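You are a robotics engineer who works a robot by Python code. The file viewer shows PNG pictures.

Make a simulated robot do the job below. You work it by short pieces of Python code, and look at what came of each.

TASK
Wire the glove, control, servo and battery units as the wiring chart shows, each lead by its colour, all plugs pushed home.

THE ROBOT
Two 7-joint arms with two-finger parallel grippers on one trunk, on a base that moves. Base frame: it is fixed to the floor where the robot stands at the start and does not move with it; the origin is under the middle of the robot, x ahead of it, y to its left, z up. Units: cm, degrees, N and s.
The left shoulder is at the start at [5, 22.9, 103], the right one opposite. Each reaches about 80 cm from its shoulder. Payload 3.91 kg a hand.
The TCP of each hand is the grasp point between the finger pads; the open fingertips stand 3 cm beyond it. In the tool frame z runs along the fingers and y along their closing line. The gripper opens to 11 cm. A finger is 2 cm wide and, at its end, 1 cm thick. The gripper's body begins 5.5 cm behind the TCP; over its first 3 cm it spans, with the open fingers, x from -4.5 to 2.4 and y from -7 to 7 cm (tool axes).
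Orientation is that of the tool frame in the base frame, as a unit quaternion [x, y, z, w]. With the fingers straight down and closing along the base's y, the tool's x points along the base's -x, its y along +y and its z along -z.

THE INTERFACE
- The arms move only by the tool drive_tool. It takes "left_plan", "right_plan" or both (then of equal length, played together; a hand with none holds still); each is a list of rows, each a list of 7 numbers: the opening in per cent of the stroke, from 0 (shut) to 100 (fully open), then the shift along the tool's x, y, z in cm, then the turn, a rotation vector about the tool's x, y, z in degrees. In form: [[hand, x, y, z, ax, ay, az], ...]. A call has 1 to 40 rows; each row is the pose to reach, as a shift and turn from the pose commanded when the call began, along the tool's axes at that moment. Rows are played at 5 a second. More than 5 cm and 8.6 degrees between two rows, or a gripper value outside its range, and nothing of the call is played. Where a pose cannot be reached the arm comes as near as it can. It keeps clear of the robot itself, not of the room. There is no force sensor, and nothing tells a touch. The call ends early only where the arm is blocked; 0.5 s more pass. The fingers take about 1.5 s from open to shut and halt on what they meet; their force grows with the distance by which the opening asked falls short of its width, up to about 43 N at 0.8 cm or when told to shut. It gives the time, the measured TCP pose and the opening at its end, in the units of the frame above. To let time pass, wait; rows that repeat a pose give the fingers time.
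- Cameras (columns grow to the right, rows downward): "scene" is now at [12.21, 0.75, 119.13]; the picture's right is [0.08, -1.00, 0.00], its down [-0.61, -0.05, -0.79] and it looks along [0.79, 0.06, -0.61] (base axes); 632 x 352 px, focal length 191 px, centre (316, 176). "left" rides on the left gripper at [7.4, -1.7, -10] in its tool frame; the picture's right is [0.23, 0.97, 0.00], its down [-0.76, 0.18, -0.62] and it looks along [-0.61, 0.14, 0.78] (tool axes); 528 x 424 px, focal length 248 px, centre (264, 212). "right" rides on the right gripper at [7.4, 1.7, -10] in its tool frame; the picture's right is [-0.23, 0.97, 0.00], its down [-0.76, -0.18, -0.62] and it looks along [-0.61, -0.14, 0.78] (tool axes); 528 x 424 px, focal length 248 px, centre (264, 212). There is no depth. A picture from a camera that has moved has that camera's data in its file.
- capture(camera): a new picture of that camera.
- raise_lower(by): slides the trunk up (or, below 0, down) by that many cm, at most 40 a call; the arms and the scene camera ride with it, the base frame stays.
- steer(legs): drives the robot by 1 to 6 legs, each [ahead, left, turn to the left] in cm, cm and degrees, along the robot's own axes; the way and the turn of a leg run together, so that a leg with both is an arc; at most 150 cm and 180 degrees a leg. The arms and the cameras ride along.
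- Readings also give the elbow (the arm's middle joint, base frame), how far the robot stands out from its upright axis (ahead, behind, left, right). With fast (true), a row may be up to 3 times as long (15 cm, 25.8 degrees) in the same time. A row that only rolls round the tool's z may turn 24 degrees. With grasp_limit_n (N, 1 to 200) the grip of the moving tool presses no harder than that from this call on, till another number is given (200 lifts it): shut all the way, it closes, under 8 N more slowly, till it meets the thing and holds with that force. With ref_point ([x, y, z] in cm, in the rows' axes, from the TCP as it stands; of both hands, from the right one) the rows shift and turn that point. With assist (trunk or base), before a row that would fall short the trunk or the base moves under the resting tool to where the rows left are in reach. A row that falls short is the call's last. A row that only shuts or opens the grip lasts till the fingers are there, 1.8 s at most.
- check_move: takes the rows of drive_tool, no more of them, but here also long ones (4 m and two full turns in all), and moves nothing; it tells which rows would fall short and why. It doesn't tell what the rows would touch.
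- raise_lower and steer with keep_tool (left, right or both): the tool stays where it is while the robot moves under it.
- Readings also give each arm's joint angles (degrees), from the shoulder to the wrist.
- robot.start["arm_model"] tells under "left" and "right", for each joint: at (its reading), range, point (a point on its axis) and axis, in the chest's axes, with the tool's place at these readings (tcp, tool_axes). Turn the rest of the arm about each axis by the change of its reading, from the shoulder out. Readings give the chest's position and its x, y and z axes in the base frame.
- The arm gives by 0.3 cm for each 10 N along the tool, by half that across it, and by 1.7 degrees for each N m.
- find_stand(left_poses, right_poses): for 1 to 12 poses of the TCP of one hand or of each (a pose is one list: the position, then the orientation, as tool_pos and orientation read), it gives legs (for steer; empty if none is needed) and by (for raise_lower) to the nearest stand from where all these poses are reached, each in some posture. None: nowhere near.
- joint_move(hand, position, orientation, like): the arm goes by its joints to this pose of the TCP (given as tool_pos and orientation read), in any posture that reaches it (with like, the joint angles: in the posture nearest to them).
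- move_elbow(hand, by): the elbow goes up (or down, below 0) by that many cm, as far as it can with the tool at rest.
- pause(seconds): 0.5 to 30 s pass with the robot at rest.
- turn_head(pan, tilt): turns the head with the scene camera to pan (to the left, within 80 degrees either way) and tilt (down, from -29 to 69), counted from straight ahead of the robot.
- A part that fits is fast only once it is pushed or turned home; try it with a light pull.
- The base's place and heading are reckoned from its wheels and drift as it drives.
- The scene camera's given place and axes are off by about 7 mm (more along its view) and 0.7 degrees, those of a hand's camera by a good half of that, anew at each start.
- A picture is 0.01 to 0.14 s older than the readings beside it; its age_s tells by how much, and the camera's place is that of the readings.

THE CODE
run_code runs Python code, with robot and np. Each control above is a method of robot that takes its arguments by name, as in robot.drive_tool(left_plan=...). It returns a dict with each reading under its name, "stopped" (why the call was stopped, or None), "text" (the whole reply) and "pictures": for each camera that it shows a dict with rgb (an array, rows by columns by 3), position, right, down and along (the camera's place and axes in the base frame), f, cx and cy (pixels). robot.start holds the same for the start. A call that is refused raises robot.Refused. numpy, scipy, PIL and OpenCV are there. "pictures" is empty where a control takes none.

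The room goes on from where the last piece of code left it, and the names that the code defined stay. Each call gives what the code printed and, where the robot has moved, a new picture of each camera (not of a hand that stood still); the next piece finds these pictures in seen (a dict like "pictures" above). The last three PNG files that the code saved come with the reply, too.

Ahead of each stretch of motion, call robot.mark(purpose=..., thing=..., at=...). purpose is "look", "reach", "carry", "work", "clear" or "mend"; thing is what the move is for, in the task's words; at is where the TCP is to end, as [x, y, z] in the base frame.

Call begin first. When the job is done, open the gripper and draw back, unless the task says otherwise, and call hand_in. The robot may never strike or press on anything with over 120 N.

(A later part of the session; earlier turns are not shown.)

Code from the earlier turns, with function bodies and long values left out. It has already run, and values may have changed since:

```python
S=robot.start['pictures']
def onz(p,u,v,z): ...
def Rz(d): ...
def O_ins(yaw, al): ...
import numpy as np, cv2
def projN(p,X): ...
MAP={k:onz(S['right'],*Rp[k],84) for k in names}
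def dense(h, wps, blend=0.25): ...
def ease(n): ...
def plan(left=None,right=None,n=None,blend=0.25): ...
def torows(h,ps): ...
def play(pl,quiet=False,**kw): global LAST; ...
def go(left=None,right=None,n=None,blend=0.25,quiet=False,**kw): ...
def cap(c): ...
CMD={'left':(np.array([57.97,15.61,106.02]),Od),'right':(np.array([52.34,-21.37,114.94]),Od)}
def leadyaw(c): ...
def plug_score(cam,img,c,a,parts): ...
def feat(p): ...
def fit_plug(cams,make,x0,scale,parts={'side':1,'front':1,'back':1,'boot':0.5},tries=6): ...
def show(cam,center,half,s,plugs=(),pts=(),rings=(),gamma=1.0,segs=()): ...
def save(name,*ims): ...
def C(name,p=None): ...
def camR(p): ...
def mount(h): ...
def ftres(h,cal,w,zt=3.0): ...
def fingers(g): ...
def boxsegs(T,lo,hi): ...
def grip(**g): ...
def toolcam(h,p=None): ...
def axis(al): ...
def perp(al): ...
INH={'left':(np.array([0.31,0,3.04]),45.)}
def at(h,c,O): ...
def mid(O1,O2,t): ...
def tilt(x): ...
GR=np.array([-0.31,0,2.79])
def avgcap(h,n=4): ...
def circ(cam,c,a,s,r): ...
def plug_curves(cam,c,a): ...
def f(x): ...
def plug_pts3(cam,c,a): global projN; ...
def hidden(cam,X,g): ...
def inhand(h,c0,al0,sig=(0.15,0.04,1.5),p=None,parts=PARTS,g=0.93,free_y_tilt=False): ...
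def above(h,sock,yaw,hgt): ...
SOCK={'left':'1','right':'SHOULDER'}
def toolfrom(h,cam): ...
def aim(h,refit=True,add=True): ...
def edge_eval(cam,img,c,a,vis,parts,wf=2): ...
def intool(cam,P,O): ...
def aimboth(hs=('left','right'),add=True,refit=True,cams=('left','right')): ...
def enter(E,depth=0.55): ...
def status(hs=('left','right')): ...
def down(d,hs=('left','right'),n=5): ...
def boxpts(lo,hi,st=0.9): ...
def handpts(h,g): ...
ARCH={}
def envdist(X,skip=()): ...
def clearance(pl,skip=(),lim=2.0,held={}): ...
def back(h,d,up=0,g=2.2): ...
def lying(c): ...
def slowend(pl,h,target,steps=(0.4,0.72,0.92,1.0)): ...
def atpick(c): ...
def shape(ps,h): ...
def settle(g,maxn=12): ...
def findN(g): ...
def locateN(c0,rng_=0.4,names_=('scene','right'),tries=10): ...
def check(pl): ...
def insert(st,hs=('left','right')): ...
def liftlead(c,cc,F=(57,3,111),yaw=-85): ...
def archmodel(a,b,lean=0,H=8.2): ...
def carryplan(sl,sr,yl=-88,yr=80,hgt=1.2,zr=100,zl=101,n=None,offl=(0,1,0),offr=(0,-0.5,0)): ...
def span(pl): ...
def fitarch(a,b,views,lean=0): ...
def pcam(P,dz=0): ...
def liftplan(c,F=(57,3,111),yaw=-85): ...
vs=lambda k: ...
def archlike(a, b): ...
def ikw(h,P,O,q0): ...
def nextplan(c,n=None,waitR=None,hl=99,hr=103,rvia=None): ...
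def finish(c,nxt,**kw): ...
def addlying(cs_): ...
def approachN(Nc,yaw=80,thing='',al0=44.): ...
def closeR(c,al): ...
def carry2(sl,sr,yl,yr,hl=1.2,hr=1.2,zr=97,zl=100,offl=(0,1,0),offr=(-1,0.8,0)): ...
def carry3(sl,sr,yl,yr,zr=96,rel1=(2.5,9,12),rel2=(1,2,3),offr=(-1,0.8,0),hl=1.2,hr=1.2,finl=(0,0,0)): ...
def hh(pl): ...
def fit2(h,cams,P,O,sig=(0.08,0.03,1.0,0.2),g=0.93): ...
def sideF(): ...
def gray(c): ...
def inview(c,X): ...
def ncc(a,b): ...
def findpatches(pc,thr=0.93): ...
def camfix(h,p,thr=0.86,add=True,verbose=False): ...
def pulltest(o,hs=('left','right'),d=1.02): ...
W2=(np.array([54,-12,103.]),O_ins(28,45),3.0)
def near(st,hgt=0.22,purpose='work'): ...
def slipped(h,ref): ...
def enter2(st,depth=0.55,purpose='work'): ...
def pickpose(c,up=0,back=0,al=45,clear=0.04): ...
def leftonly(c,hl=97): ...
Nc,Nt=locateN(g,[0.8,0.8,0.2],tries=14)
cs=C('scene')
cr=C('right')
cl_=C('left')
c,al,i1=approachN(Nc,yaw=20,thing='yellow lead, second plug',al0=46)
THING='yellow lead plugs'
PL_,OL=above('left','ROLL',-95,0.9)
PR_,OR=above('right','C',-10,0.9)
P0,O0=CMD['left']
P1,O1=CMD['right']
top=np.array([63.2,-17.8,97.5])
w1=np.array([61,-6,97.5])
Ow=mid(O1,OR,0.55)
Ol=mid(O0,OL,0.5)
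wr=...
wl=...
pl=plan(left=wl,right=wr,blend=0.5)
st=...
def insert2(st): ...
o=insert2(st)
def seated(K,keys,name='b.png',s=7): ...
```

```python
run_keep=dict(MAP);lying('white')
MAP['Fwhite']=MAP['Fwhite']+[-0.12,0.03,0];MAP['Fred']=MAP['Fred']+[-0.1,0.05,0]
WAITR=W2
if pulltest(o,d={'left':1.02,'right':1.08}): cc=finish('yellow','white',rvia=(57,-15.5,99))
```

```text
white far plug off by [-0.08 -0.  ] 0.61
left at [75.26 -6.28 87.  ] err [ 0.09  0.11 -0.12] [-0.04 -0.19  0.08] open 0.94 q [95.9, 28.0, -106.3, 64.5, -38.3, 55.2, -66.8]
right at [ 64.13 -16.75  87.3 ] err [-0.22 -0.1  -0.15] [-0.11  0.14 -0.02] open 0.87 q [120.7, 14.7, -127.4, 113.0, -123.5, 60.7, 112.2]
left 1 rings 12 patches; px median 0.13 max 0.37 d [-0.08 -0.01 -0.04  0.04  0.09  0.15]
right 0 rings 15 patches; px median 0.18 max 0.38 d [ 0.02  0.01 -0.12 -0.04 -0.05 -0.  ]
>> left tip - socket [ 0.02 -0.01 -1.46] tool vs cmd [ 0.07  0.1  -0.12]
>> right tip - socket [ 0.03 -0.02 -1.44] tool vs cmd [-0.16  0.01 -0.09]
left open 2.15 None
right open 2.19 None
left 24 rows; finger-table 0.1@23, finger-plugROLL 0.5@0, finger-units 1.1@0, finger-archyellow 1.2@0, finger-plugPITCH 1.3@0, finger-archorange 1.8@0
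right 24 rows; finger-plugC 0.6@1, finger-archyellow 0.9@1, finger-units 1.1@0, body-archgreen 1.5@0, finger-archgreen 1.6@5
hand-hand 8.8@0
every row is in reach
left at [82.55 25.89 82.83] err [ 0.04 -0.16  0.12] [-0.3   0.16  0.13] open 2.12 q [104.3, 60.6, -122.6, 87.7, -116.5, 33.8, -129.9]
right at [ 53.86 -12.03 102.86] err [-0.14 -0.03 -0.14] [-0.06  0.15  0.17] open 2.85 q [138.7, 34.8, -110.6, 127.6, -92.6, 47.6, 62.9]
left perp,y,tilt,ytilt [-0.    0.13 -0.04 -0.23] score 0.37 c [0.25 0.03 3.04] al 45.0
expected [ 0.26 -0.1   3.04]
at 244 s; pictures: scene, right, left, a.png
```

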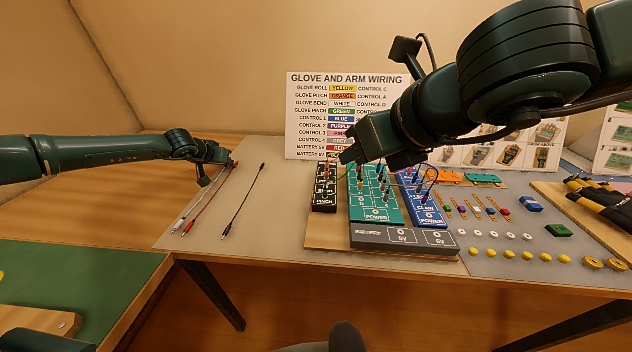

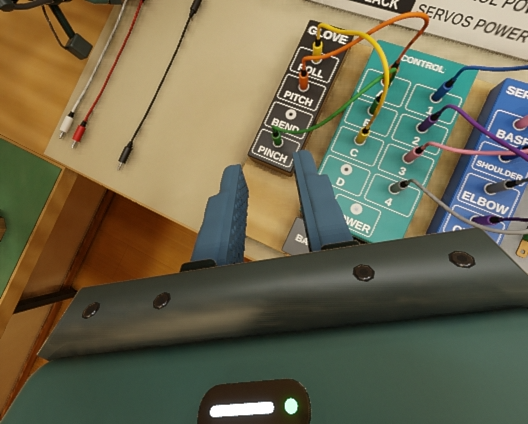

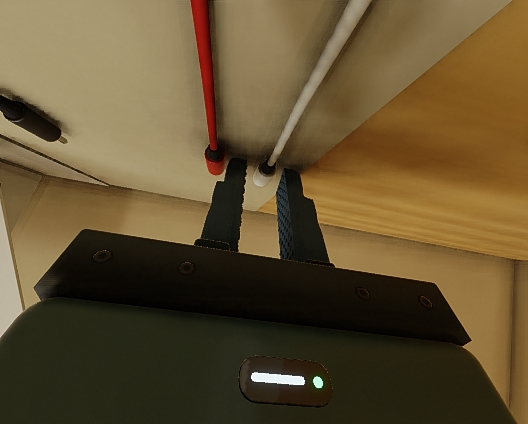

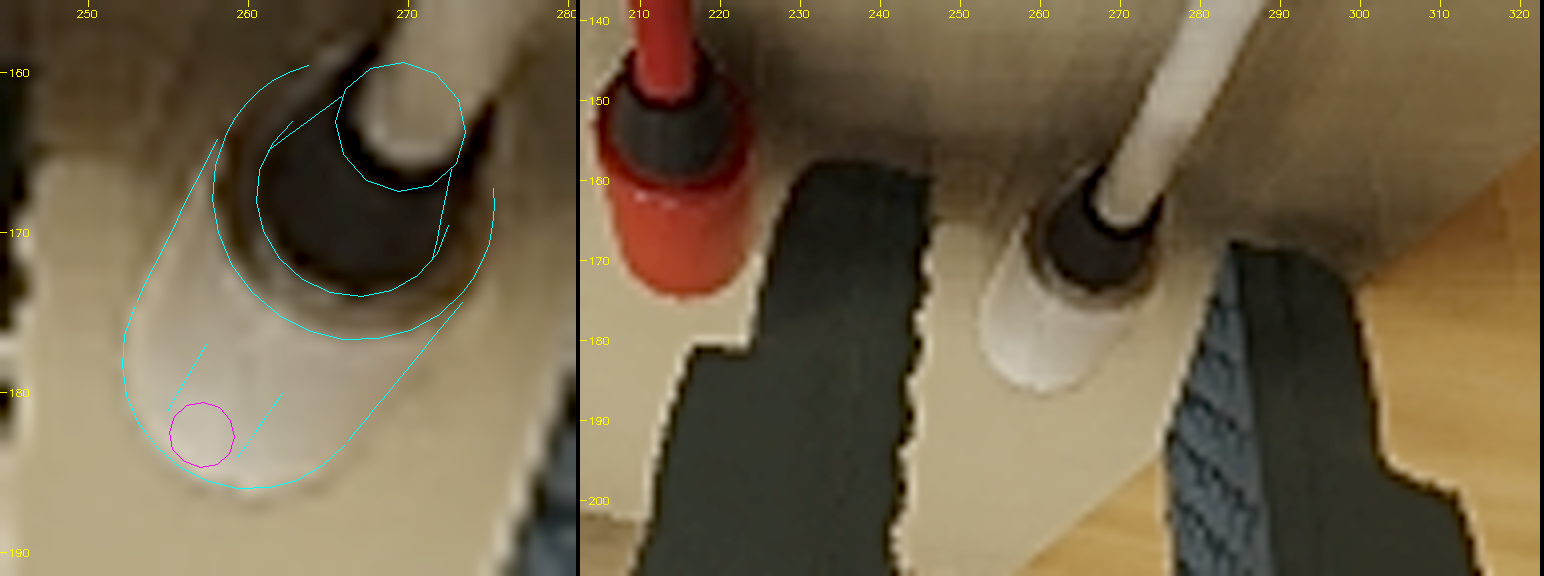

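```python
print('side wall',onz(S['scene'],85,176,80),onz(S['scene'],10,205,80))
liftlead('white',cc,F=(61,4,112),yaw=-85)
robot.pause(seconds=4)
```

```text
side wall [56.76 82.3  80.  ] [42.77 89.43 80.  ]
left open 0.99 None
left 32 rows; finger-table 0.1@0, plug-table 0.6@0
hand-hand 15.9@31
every row is in reach
left at [ 60.83   6.28 114.03] err [ 0.02 -0.07 -0.02] [-0.    0.01 -0.1 ] open 0.98 q [135.4, 56.4, -104.3, 97.2, -38.4, 71.8, -31.8]
at 255 s; pictures: scene, left
```

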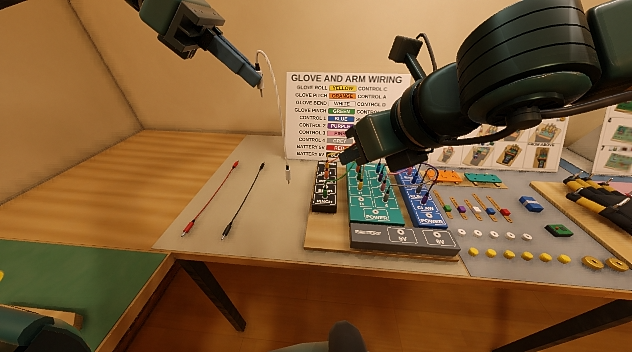

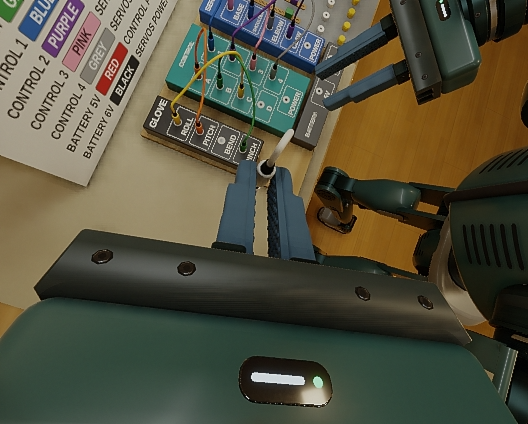

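```python
g=np.array([59.9,1.2,94.0]);settle(g,20);Nc,Nt=locateN(g,[0.6,0.6,0.2],tries=14)
xF,im=sideF()
cs=C('scene');cr=C('right');cl_=C('left');segs=[ARCH['green'],ARCH['yellow'],ARCH['orange'],vs('BEND'),vs('D')]
save('b.png',show(cr,(350,100),(90,95),4,segs=segs),show(cl_,(240,90),(70,70),5,segs=segs))
save('c.png',im,show(cs,(350,175),(40,40),8,segs=segs))
```

```text
motion [23.  8.  4.]
N [59.96  1.03 93.86] tilt [-2.  2.] score 0.46
F right,up [-0.09 -0.03] 0.53
at 255 s; pictures: a.png, b.png, c.png
```

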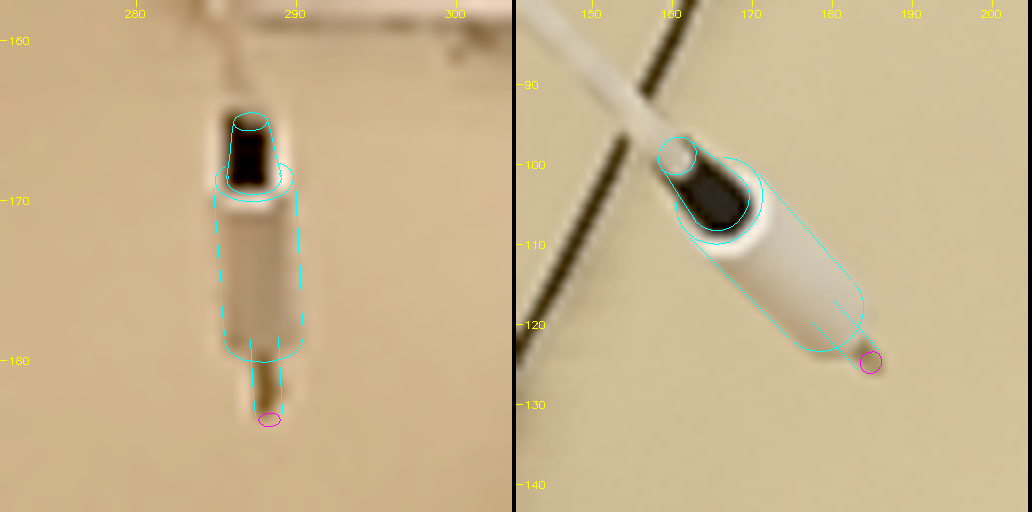

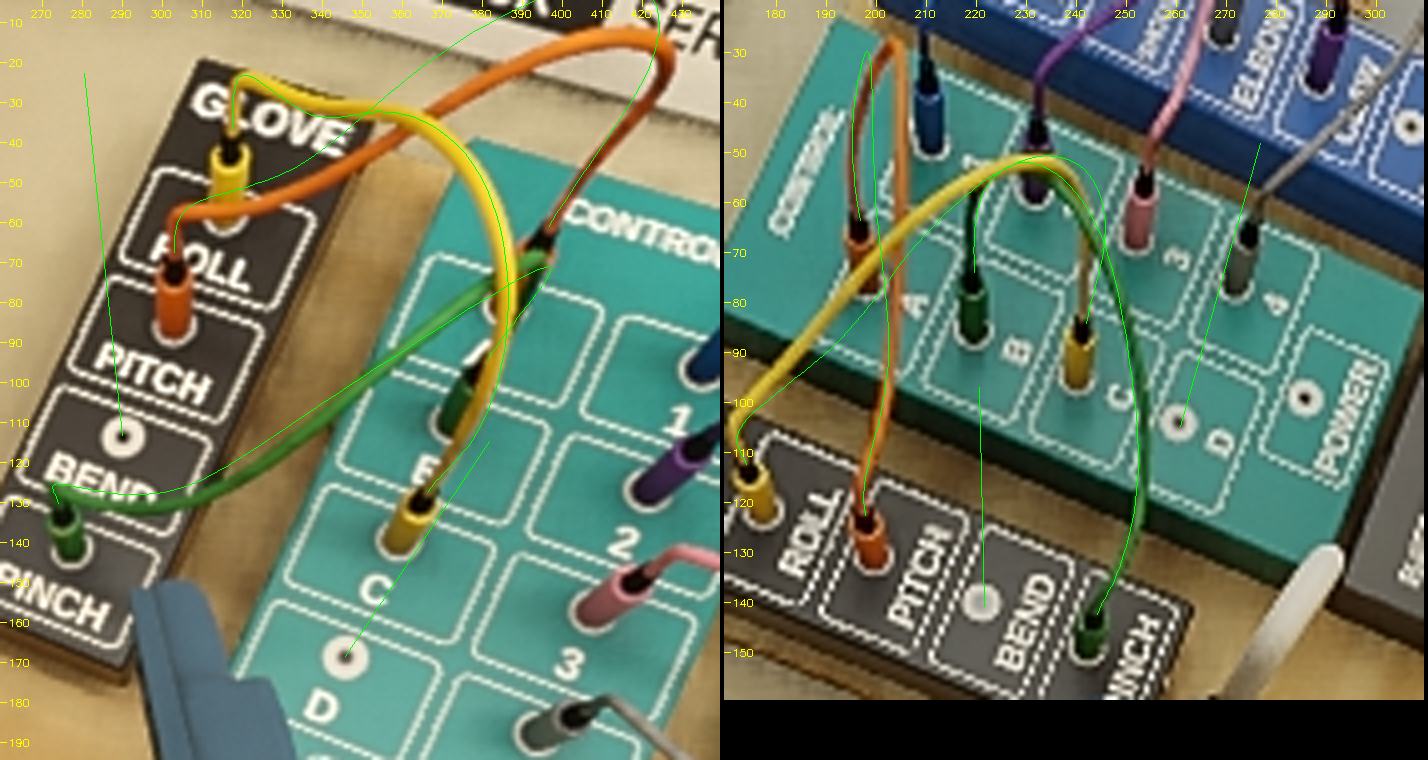

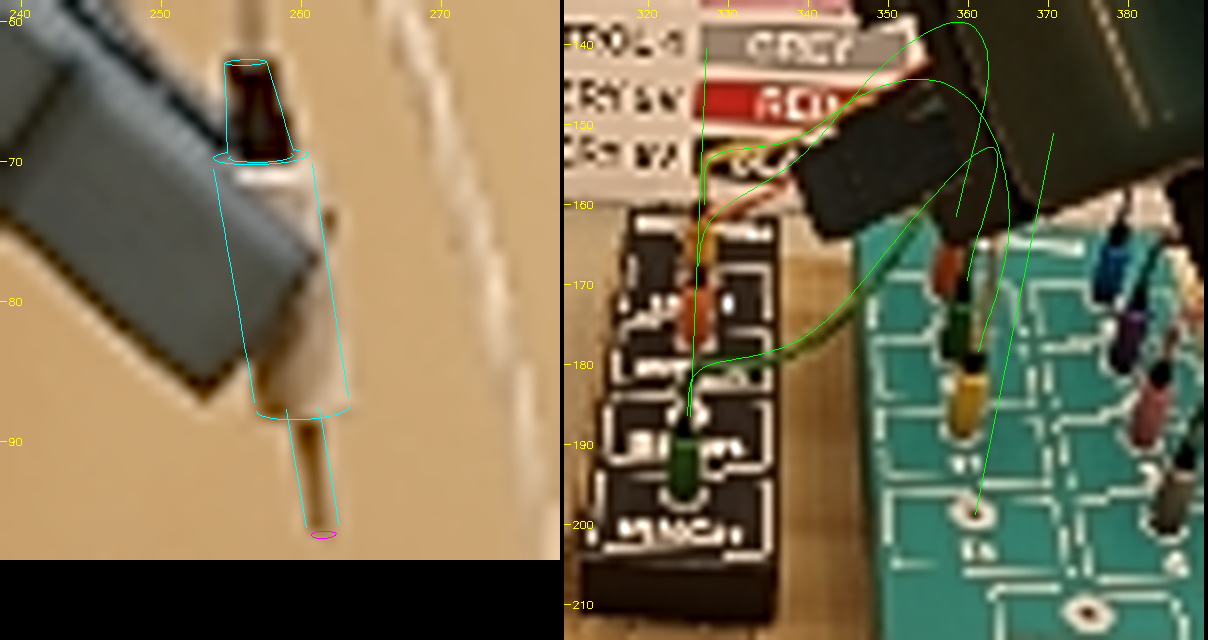

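```python
c,al,i1=approachN(Nc,yaw=20,thing='white lead, second plug',al0=46)
if np.linalg.norm(c-GR)<0.5: i2=closeR(c,al);save('b.png',i1,i2)
else: save('b.png',i1);raise RuntimeError('off')
pl=carry3('BEND','D',-93,-12,zr=96.5,rel1=(5,7.5,12),rel2=(0,1,3),offr=(-1,0,0),hl=0.9,hr=0.9);clearance(pl,held=['left','right'],lim=3);span(pl);THING='white lead plugs'
if hh(pl)>2.8 and check(pl):
    robot.mark(purpose='carry',thing='white lead',at=pl['left'][-1][0].tolist())
    r=play(pl);st=aimboth()
```

```text
right 9 rows; 
hand-hand 4.6@8
every row is in reach
right at [58.18  0.43 96.  ] err [-0.13 -0.   -0.05] [-0.01  0.36  0.34] open 2.85 q [129.9, 3.8, -111.8, 111.4, -107.8, 50.6, 91.4]
right perp,y,tilt,ytilt [ 0.09 -0.08 -0.31 -1.23] score 0.6 c [-0.25 -0.08  2.85] al 45.7
right open 0.93 None
right perp,y,tilt,ytilt [-0.   -0.01  0.03  0.1 ] score 0.72 c [-0.25 -0.01  2.85] al 45.7
left 14 rows; plug-units 0.9@13, finger-plugPINCH 2.0@13, finger-plugPITCH 2.0@13, finger-archorange 2.3@11, finger-archgreen 2.4@13, finger-units 2.8@13
right 14 rows; plug-units 0.9@13, finger-archgreen 2.2@9, finger-plugC 2.6@13, finger-archyellow 2.8@11, finger-units 3.0@13
hand-hand 4.9@0
plug distance [18. 17. 16. 15. 14. 13. 12. 12. 11. 11. 10. 10. 10. 10.]
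hand gaps [4.9 5.8 7.  8.5 8.5 8.  7.9 8.3 8.4 8.1 7.7 7.6 7.5 7.5]
every row is in reach
left at [67.21 -5.31 89.57] err [-0.02  0.08  0.04] [ 0.18  0.03 -0.09] open 0.98 q [105.3, 38.9, -111.8, 91.5, -43.5, 44.0, -52.1]
right at [ 60.21 -16.08  89.69] err [-0.05  0.06  0.04] [-0.04  0.18  0.02] open 0.94 q [127.3, 13.8, -126.6, 120.4, -118.3, 63.9, 117.6]
left 1 rings 8 patches; px median 0.17 max 0.59 d [-0.    0.05 -0.12  0.02 -0.02  0.06]
right 2 rings 28 patches; px median 0.14 max 0.34 d [ 0.02  0.09 -0.04 -0.05 -0.04  0.06]
left fit2 perp,y,tilt,ray [-0.02  0.01  0.38  0.01] w [1, 0.6] scores [0.73, 0.72] c [0.19 0.03 3.11] al 45.4
>> left tip - socket [0.06 0.15 0.93] axis [-0.09  0.55] tool vs cmd [0.07 0.1  0.05]
right fit2 perp,y,tilt,ray [0.01 0.01 0.29 0.08] w [1, 0.6] scores [0.59, 0.74] c [-0.28 -0.    2.93] al 46.0
>> right tip - socket [-0.04  0.08  0.88] axis [-0.45  0.11] tool vs cmd [-0.04  0.09  0.06]
at 262 s; pictures: scene, right, left, b.png, a.png
```

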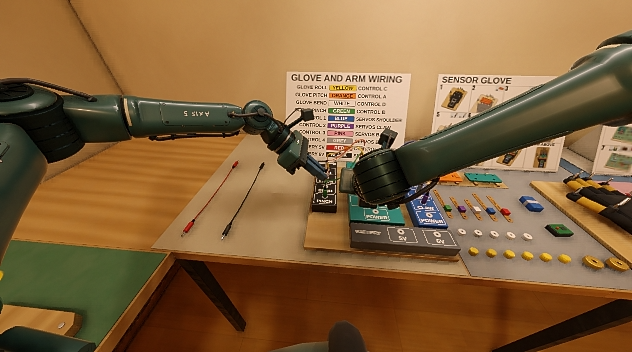

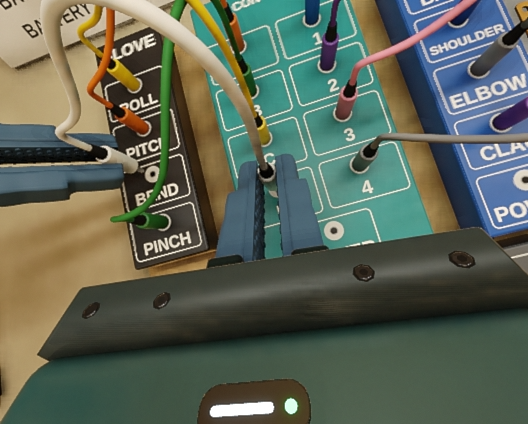

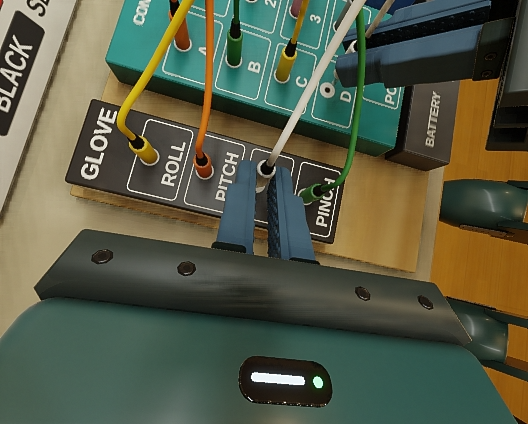

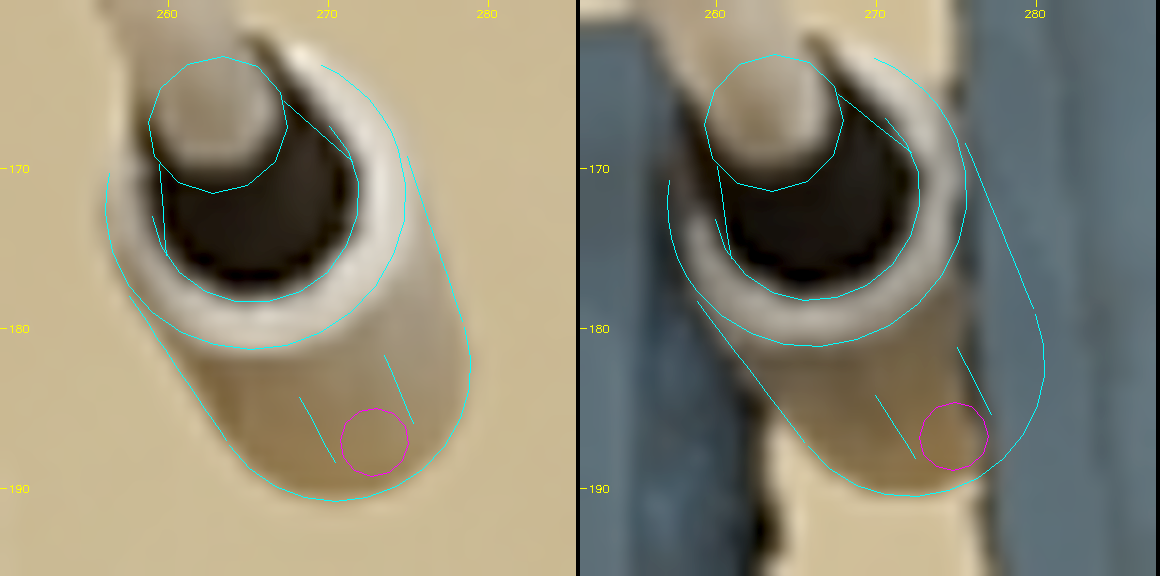

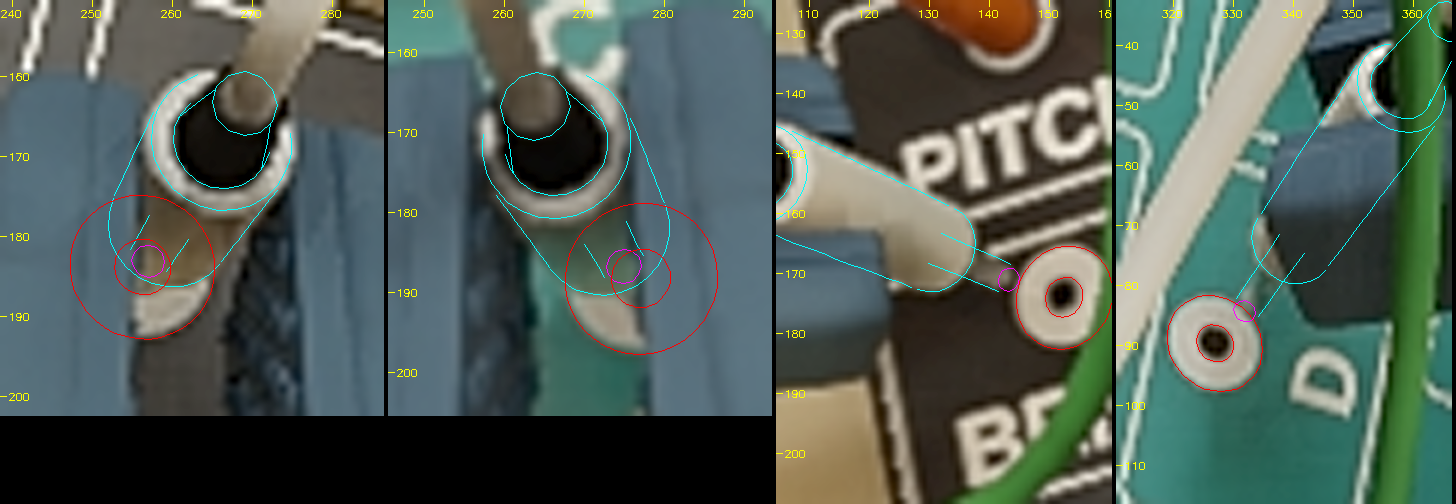

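```python
o=insert2(st)
```

```text
left at [67.22 -5.55 88.74] err [ 0.04 -0.01 -0.08] [ 0.18  0.03 -0.09] open 0.98 q [104.4, 38.7, -111.9, 91.5, -43.9, 43.2, -52.3]
right at [ 60.2  -16.17  88.96] err [-0.1   0.04 -0.03] [-0.05  0.03  0.01] open 0.94 q [126.5, 13.6, -127.0, 120.5, -119.6, 64.0, 118.5]
left 0 rings 8 patches; px median 0.26 max 1.27 d [-0.09  0.09 -0.11  0.01 -0.01  0.02]
right 1 rings 25 patches; px median 0.14 max 0.32 d [ 0.04 -0.04 -0.16 -0.06 -0.09 -0.07]
>> left tip - socket [-0.01  0.03  0.16] axis [-0.04  0.47] tool vs cmd [ 0.06  0.13 -0.01]
>> right tip - socket [-0.09 -0.01  0.26] axis [-0.47  0.07] tool vs cmd [-0.13  0.08  0.11]
left at [67.2  -5.53 88.32] err [0.01 0.04 0.21] [ 0.03 -0.11 -0.02] open 0.98 q [103.6, 38.7, -112.0, 91.5, -44.2, 42.5, -52.7]
right at [ 60.24 -16.17  88.32] err [-0.15  0.04  0.14] [-0.05  0.03  0.01] open 0.94 q [125.8, 12.9, -128.0, 120.3, -121.0, 63.6, 119.9]
left 0 rings 6 patches; px median 0.22 max 0.63 d [-0.07  0.01 -0.02  0.03 -0.   -0.01]
right 1 rings 23 patches; px median 0.14 max 0.31 d [-0.07  0.05 -0.12 -0.09 -0.05 -0.01]
>> left tip - socket [-0.02 -0.02 -0.37] tool vs cmd [0.04 0.11 0.17]
>> right tip - socket [ 0.03 -0.01 -0.4 ] tool vs cmd [-0.12  0.07  0.25]
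left plug shift in hand, px (np.int64(0), np.int64(0)) ncc 0.99
right plug shift in hand, px (np.int64(0), np.int64(0)) ncc 1.0
left at [67.22 -5.51 87.08] err [0.03 0.06 0.75] [-0.71 -0.39  0.1 ] open 0.98 q [101.6, 38.9, -111.7, 91.4, -44.6, 41.1, -54.0]
right at [ 60.34 -16.15  87.36] err [-0.05  0.06  0.96] [-0.39 -1.17 -0.08] open 0.94 q [123.7, 12.2, -128.7, 120.3, -124.2, 64.8, 122.2]
left 0 rings 6 patches; px median 0.22 max 0.56 d [-0.02 -0.02 -0.    0.05  0.01 -0.01]
right 1 rings 19 patches; px median 0.10 max 0.33 d [ 0.01 -0.03 -0.09 -0.05 -0.06 -0.07]
>> left tip - socket [-0.   -0.02 -1.39] tool vs cmd [0.01 0.18 0.9 ]
>> right tip - socket [ 0.04 -0.01 -1.42] tool vs cmd [-0.18  0.09  0.97]
left plug shift in hand, px (np.int64(0), np.int64(0)) ncc 1.0
right plug shift in hand, px (np.int64(0), np.int64(0)) ncc 0.98
slipped [np.False_, np.False_]
at 266 s; pictures: scene, right, left, a.png
```

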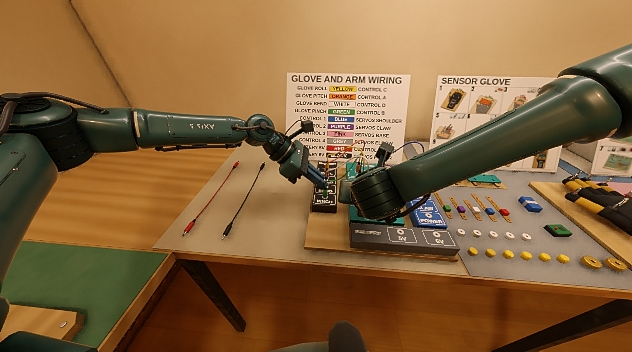

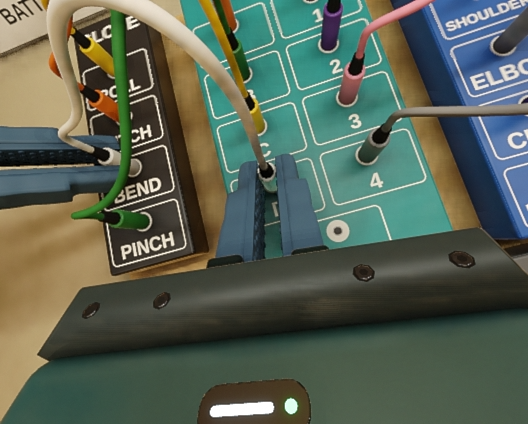

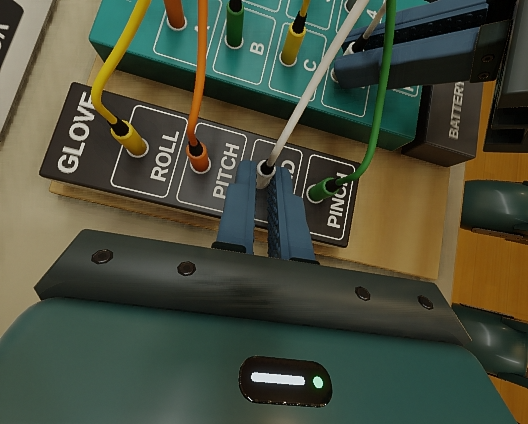

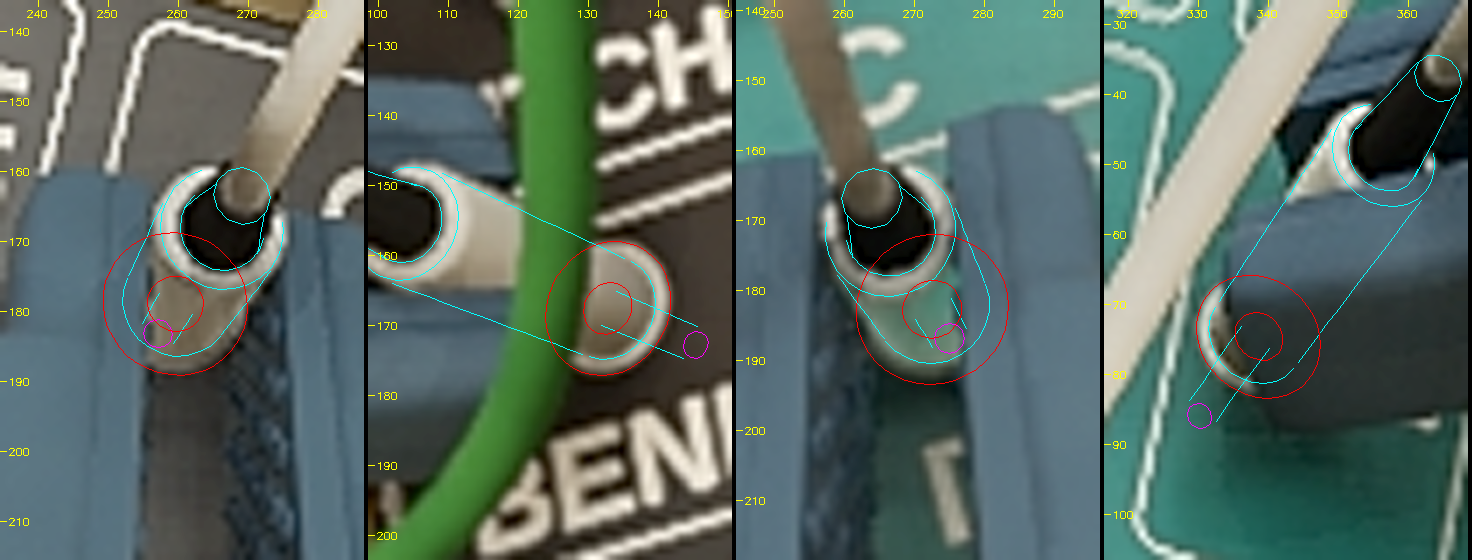

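```python
lying('black');WAITR=(np.array([55,-14,105.]),O_ins(76,45),3.0)
if pulltest(o,d={'left':1.02,'right':1.08}): cc=finish('white','black',rvia=(54,-16,99))
```

```text
black far plug off by [-0.    0.08] 0.79
left at [67.25 -5.55 87.11] err [ 0.06  0.02 -0.24] [-0.08 -0.    0.02] open 0.98 q [102.3, 38.7, -111.9, 91.5, -44.8, 41.8, -53.1]
right at [ 60.27 -16.17  87.34] err [-0.12  0.04 -0.14] [0.21 0.31 0.37] open 0.94 q [124.2, 13.0, -128.2, 120.3, -122.5, 63.8, 120.4]
left 0 rings 6 patches; px median 0.23 max 0.49 d [-0.06  0.06 -0.14  0.02 -0.02 -0.06]
right 1 rings 19 patches; px median 0.13 max 0.41 d [-0.05  0.07 -0.2  -0.07 -0.08 -0.02]
>> left tip - socket [-0.02 -0.03 -1.43] tool vs cmd [ 0.04  0.12 -0.14]
>> right tip - socket [ 0.   -0.   -1.42] tool vs cmd [-0.11  0.05 -0.05]
left open 2.12 None
right open 2.23 None
left 24 rows; finger-table 0.1@23, finger-plugBEND 0.6@0, finger-archwhite 1.1@0, finger-units 1.3@0, finger-plugPINCH 1.4@0, finger-plugPITCH 1.4@0, finger-archgreen 1.8@0, finger-archorange 1.9@0
right 24 rows; finger-plugD 0.5@0, finger-archwhite 0.9@0, finger-units 1.3@0
hand-hand 7.2@0
every row is in reach
left at [80.62 13.6  82.85] err [-0.13 -0.04  0.14] [-0.01 -0.12 -0.09] open 2.12 q [105.0, 47.1, -123.4, 95.0, -129.1, 43.7, -104.5]
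right at [ 54.75 -13.9  104.89] err [-0.25  0.1  -0.11] [-0.1  -0.09 -0.2 ] open 2.93 q [120.1, 44.3, -97.8, 108.4, -46.7, 54.7, -27.0]
left perp,y,tilt,ytilt [ 0.03  0.04 -0.09  0.15] score 0.65 c [ 0.28 -0.06  3.06] al 44.9
expected [ 0.26 -0.1   3.04]
at 273 s; pictures: scene, right, left, a.png
```

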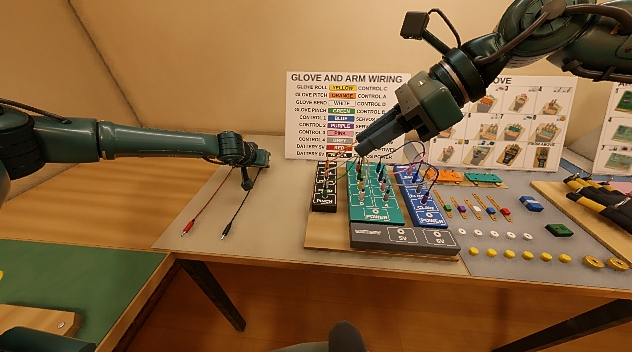

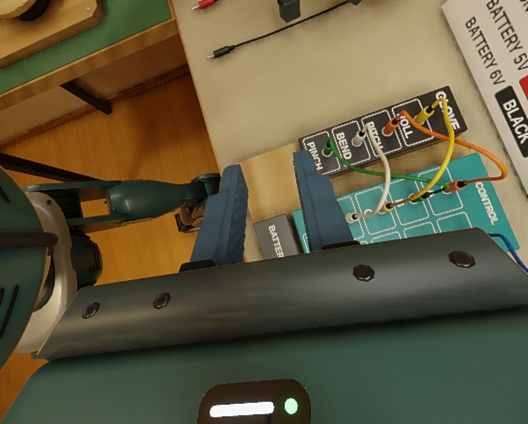

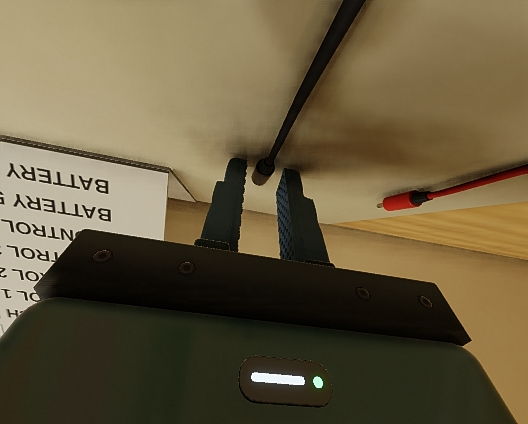

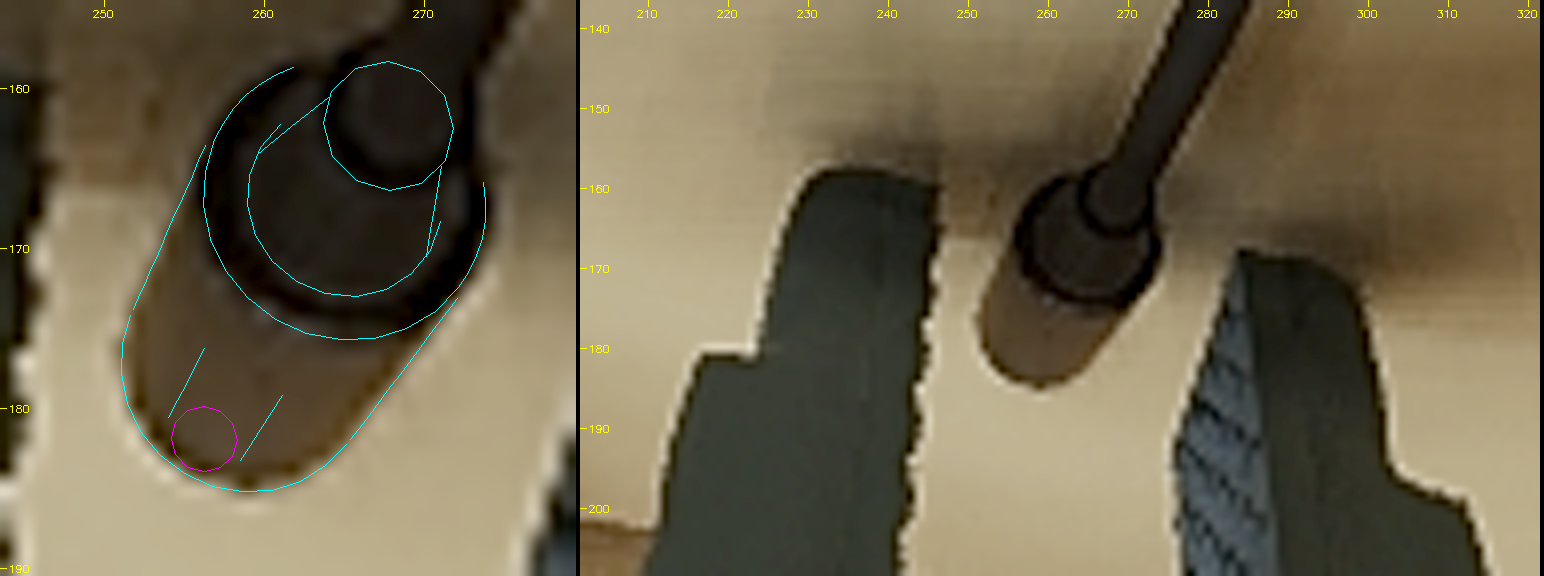

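```python
liftlead('black',cc,F=(57,3.5,113),yaw=-85)
robot.pause(seconds=3)
```

```text
left open 0.97 None
left 30 rows; finger-table 0.1@0, plug-table 0.5@0
hand-hand 17.1@29
every row is in reach
left at [ 56.78   5.92 115.2 ] err [-0.03  0.03  0.15] [-0.11  0.12 -0.05] open 0.97 q [139.1, 58.9, -102.6, 103.8, -38.1, 71.5, -25.6]
at 284 s; pictures: scene, left
```

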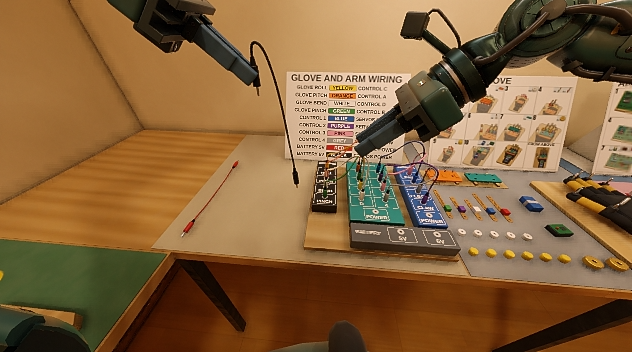

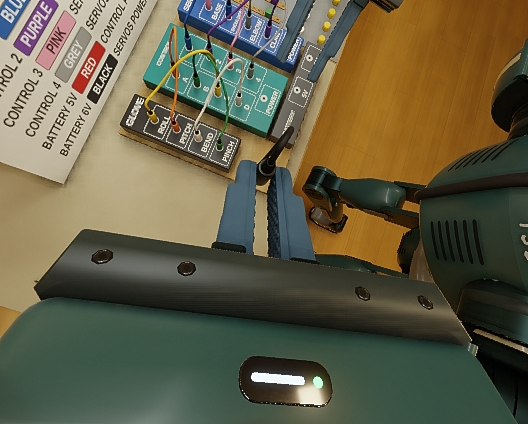

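```python
g=np.array([55.9,0.7,95.0]);settle(g,20);Nc,Nt=locateN(g,[0.6,0.6,0.2],tries=14)
xF,im=sideF()
cs=C('scene');cl_=C('left');segs=[ARCH['grey'],ARCH['purple'],vs('SPOWER'),vs('6V'),vs('CPOWER')]
save('b.png',show(cs,(415,190),(50,55),7,segs=segs),show(cl_,(280,50),(70,55),6,segs=segs));save('c.png',im)
```

```text
motion [13.  2.  6.]
N [55.66  0.59 95.28] tilt [-2.   1.9] score 0.8
F right,up [-0.08  0.12] 0.83
at 286 s; pictures: a.png, b.png, c.png
```

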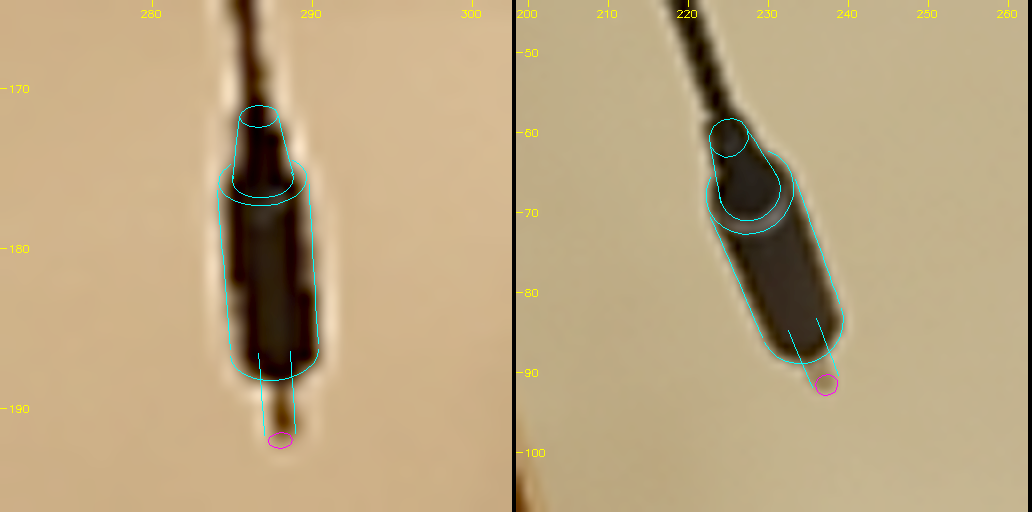

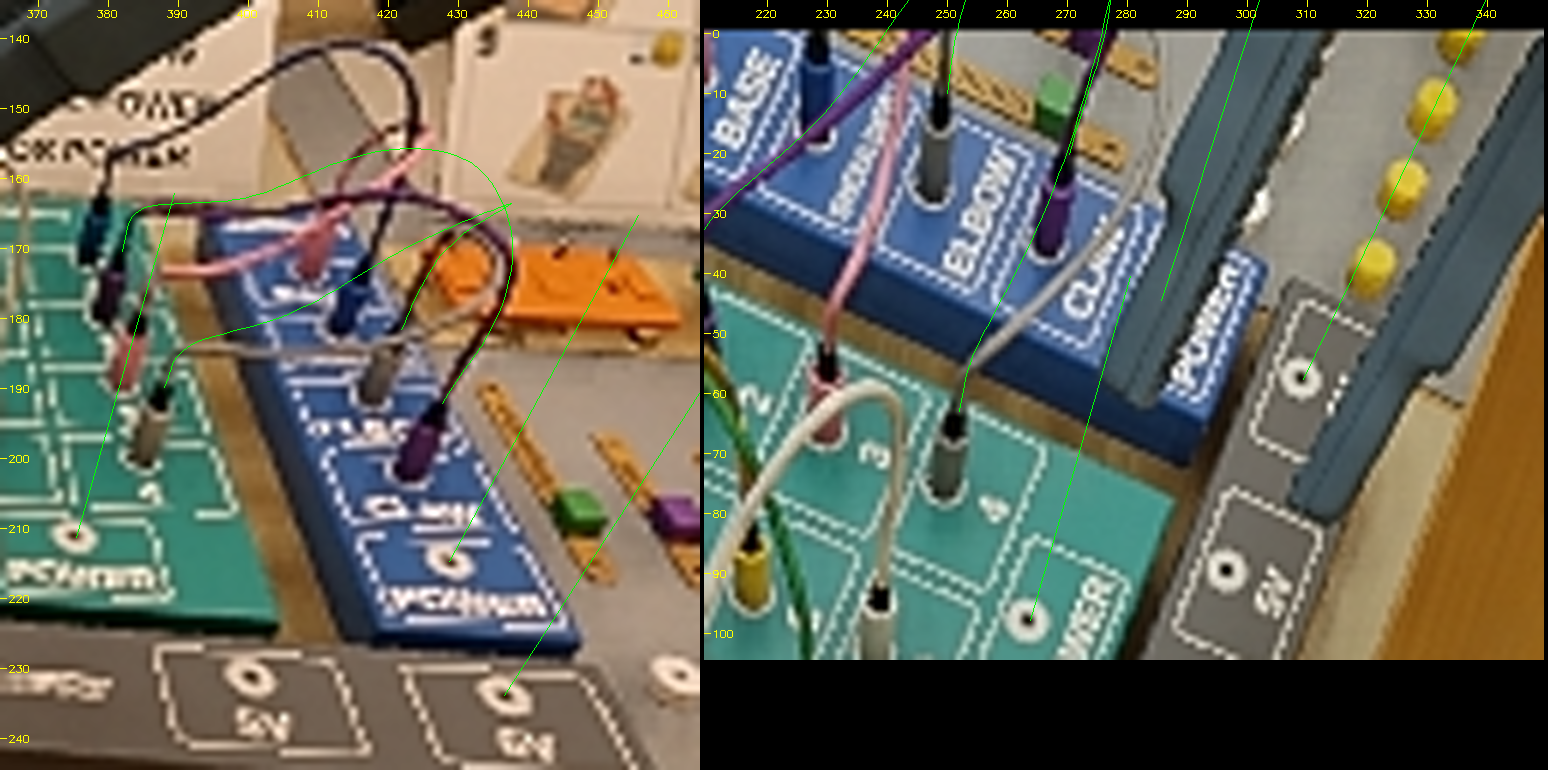

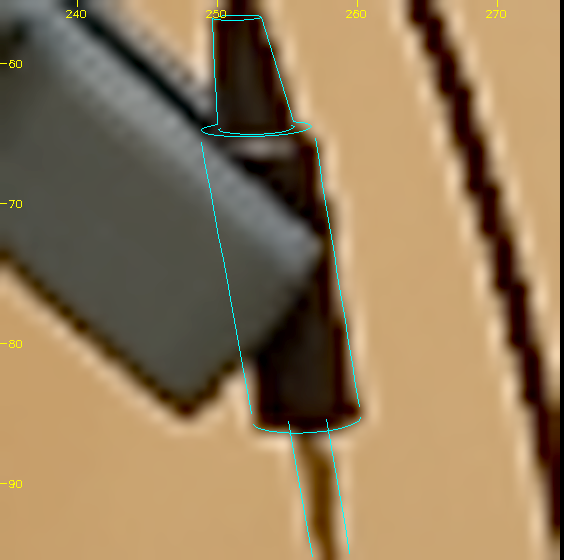

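```python
ARCH['grey']=fitarch('4','ELBOW',[(cs,[(389,186),(395,184),(410,185),(424,183),(433,178),(437,173),(434,168),(429,167),(425,173)]),(cl_,[(256,53),(268,42),(279,27),(285,12),(284,2)])],-45)
c,al,i1=approachN(Nc,yaw=78,thing='black lead, second plug',al0=44.3)
if np.linalg.norm(c-GR)<0.5: i2=closeR(c,al);save('b.png',i1,i2)
else: save('b.png',i1);raise RuntimeError('off')
SOCK.update(left='6V',right='SPOWER');THING='black lead plugs'
PR_,OR=above('right','SPOWER',82,0.9);OL=O_ins(-80,45);P0,O0=CMD['left'];P1,O1=CMD['right']
wr=[(at('right',[54,-10,98],OR),OR,0,3),(at('right',[54.3,-32.5,97],OR),OR,0,6),(PR_+[-0.3,-0.3,2.2],OR,0,3),(PR_,OR,0,1.8)]
wl=[(at('left',[53,-3,109],OL),OL,0,3),(at('left',[51.5,-21.5,99],OL),OL,0,6),(at('left',[51.2,-22.5,92],OL),OL,0,3),(at('left',[51.2,-22.8,90],OL),OL,0,1.8)]
pl=plan(left=wl,right=wr,blend=0.5);clearance(pl,held=['left','right'],lim=3);span(pl);hh(pl);check(pl)
```

```text
4 ELBOW cost 3.2 top [ 60.56 -31.43  93.59]
[[61.4, -22.5, 87.4], [61.0, -22.8, 89.5], [59.5, -24.9, 90.6], [58.3, -27.6, 91.8], [58.8, -30.2, 93.1], [61.1, -31.5, 93.6], [63.5, -31.8, 92.4], [64.5, -32.1, 89.9]]
right 9 rows; 
hand-hand 5.0@8
every row is in reach
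right at [55.27 -1.16 97.51] err [-0.02 -0.04  0.04] [-0.2   0.17  0.2 ] open 2.93 q [116.1, 23.2, -104.1, 107.2, -57.1, 36.5, -15.1]
right perp,y,tilt,ytilt [ 0.13  0.27 -0.57 -1.94] score 0.76 c [-0.21  0.27  2.88] al 43.7
right open 0.95 None
right perp,y,tilt,ytilt [-0.    0.02 -0.55  0.06] score 0.59 c [-0.22  0.02  2.88] al 43.2
left 16 rows; 
right 16 rows; plug-units 0.9@15, finger-archpurple 1.7@15, finger-plugCLAW 2.0@15, finger-archgrey 2.0@11
hand-hand 5.3@0
plug distance [17. 16. 14. 13. 12. 12. 11. 11. 11. 11. 11. 11. 11. 10. 10. 10.]
hand gaps [5.3 6.  7.2 8.7 8.9 8.5 8.5 8.7 9.1 9.5 9.3 8.9 8.5 8.2 8.  7.9]
every row is in reach
at 289 s; pictures: scene, right, b.png
```

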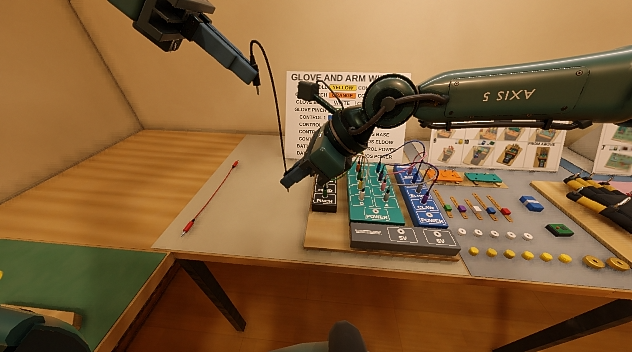

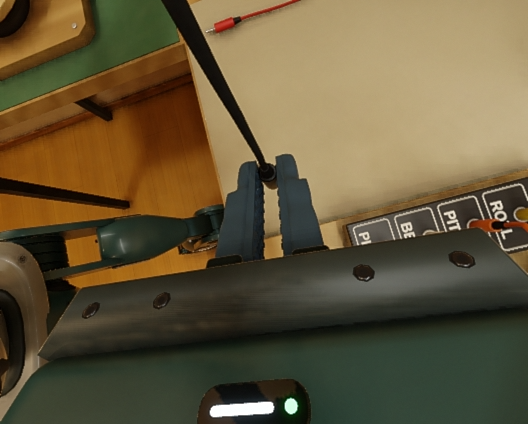

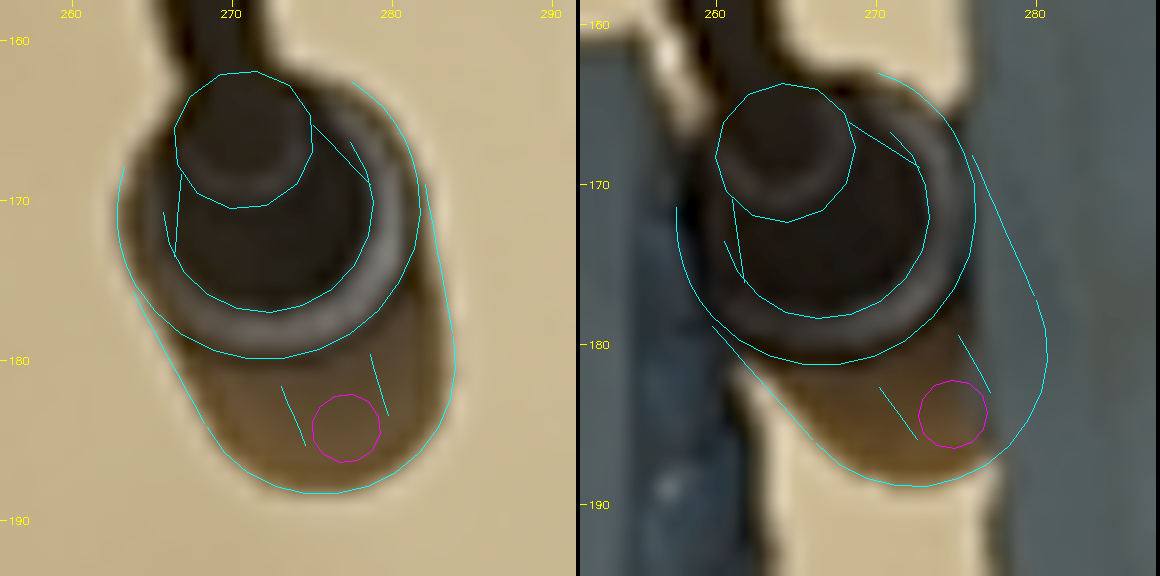

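```python
robot.mark(purpose='carry',thing='black lead',at=PR_.tolist())
r=play(pl);st=aimboth(hs=('right',))
```

```text
left at [ 50.71 -20.49  92.1 ] err [-0.09 -0.05  0.05] [-0.07 -0.12  0.32] open 0.97 q [144.8, -3.4, -137.4, 115.8, -66.9, -6.0, 29.8]
right at [ 56.1  -33.07  89.7 ] err [-0.05 -0.06 -0.03] [-0.28 -0.13  0.  ] open 0.95 q [101.0, 64.5, -103.1, 98.2, -46.2, 66.3, -68.8]
left 3 rings 24 patches; px median 0.10 max 0.69 d [-0.04 -0.06 -0.09  0.05 -0.04 -0.09]
right 3 rings 16 patches; px median 0.11 max 0.24 d [ 0.15 -0.04 -0.11  0.07  0.07 -0.03]
right fit2 perp,y,tilt,ray [-0.01  0.01  0.88  0.32] w [1, 0.6] scores [0.45, 0.58] c [-0.38  0.    3.15] al 44.1
>> right tip - socket [-0.01 -0.02  0.69] axis [-0.04 -0.97] tool vs cmd [-0.01 -0.04  0.1 ]
at 293 s; pictures: scene, right, left, a.png
```

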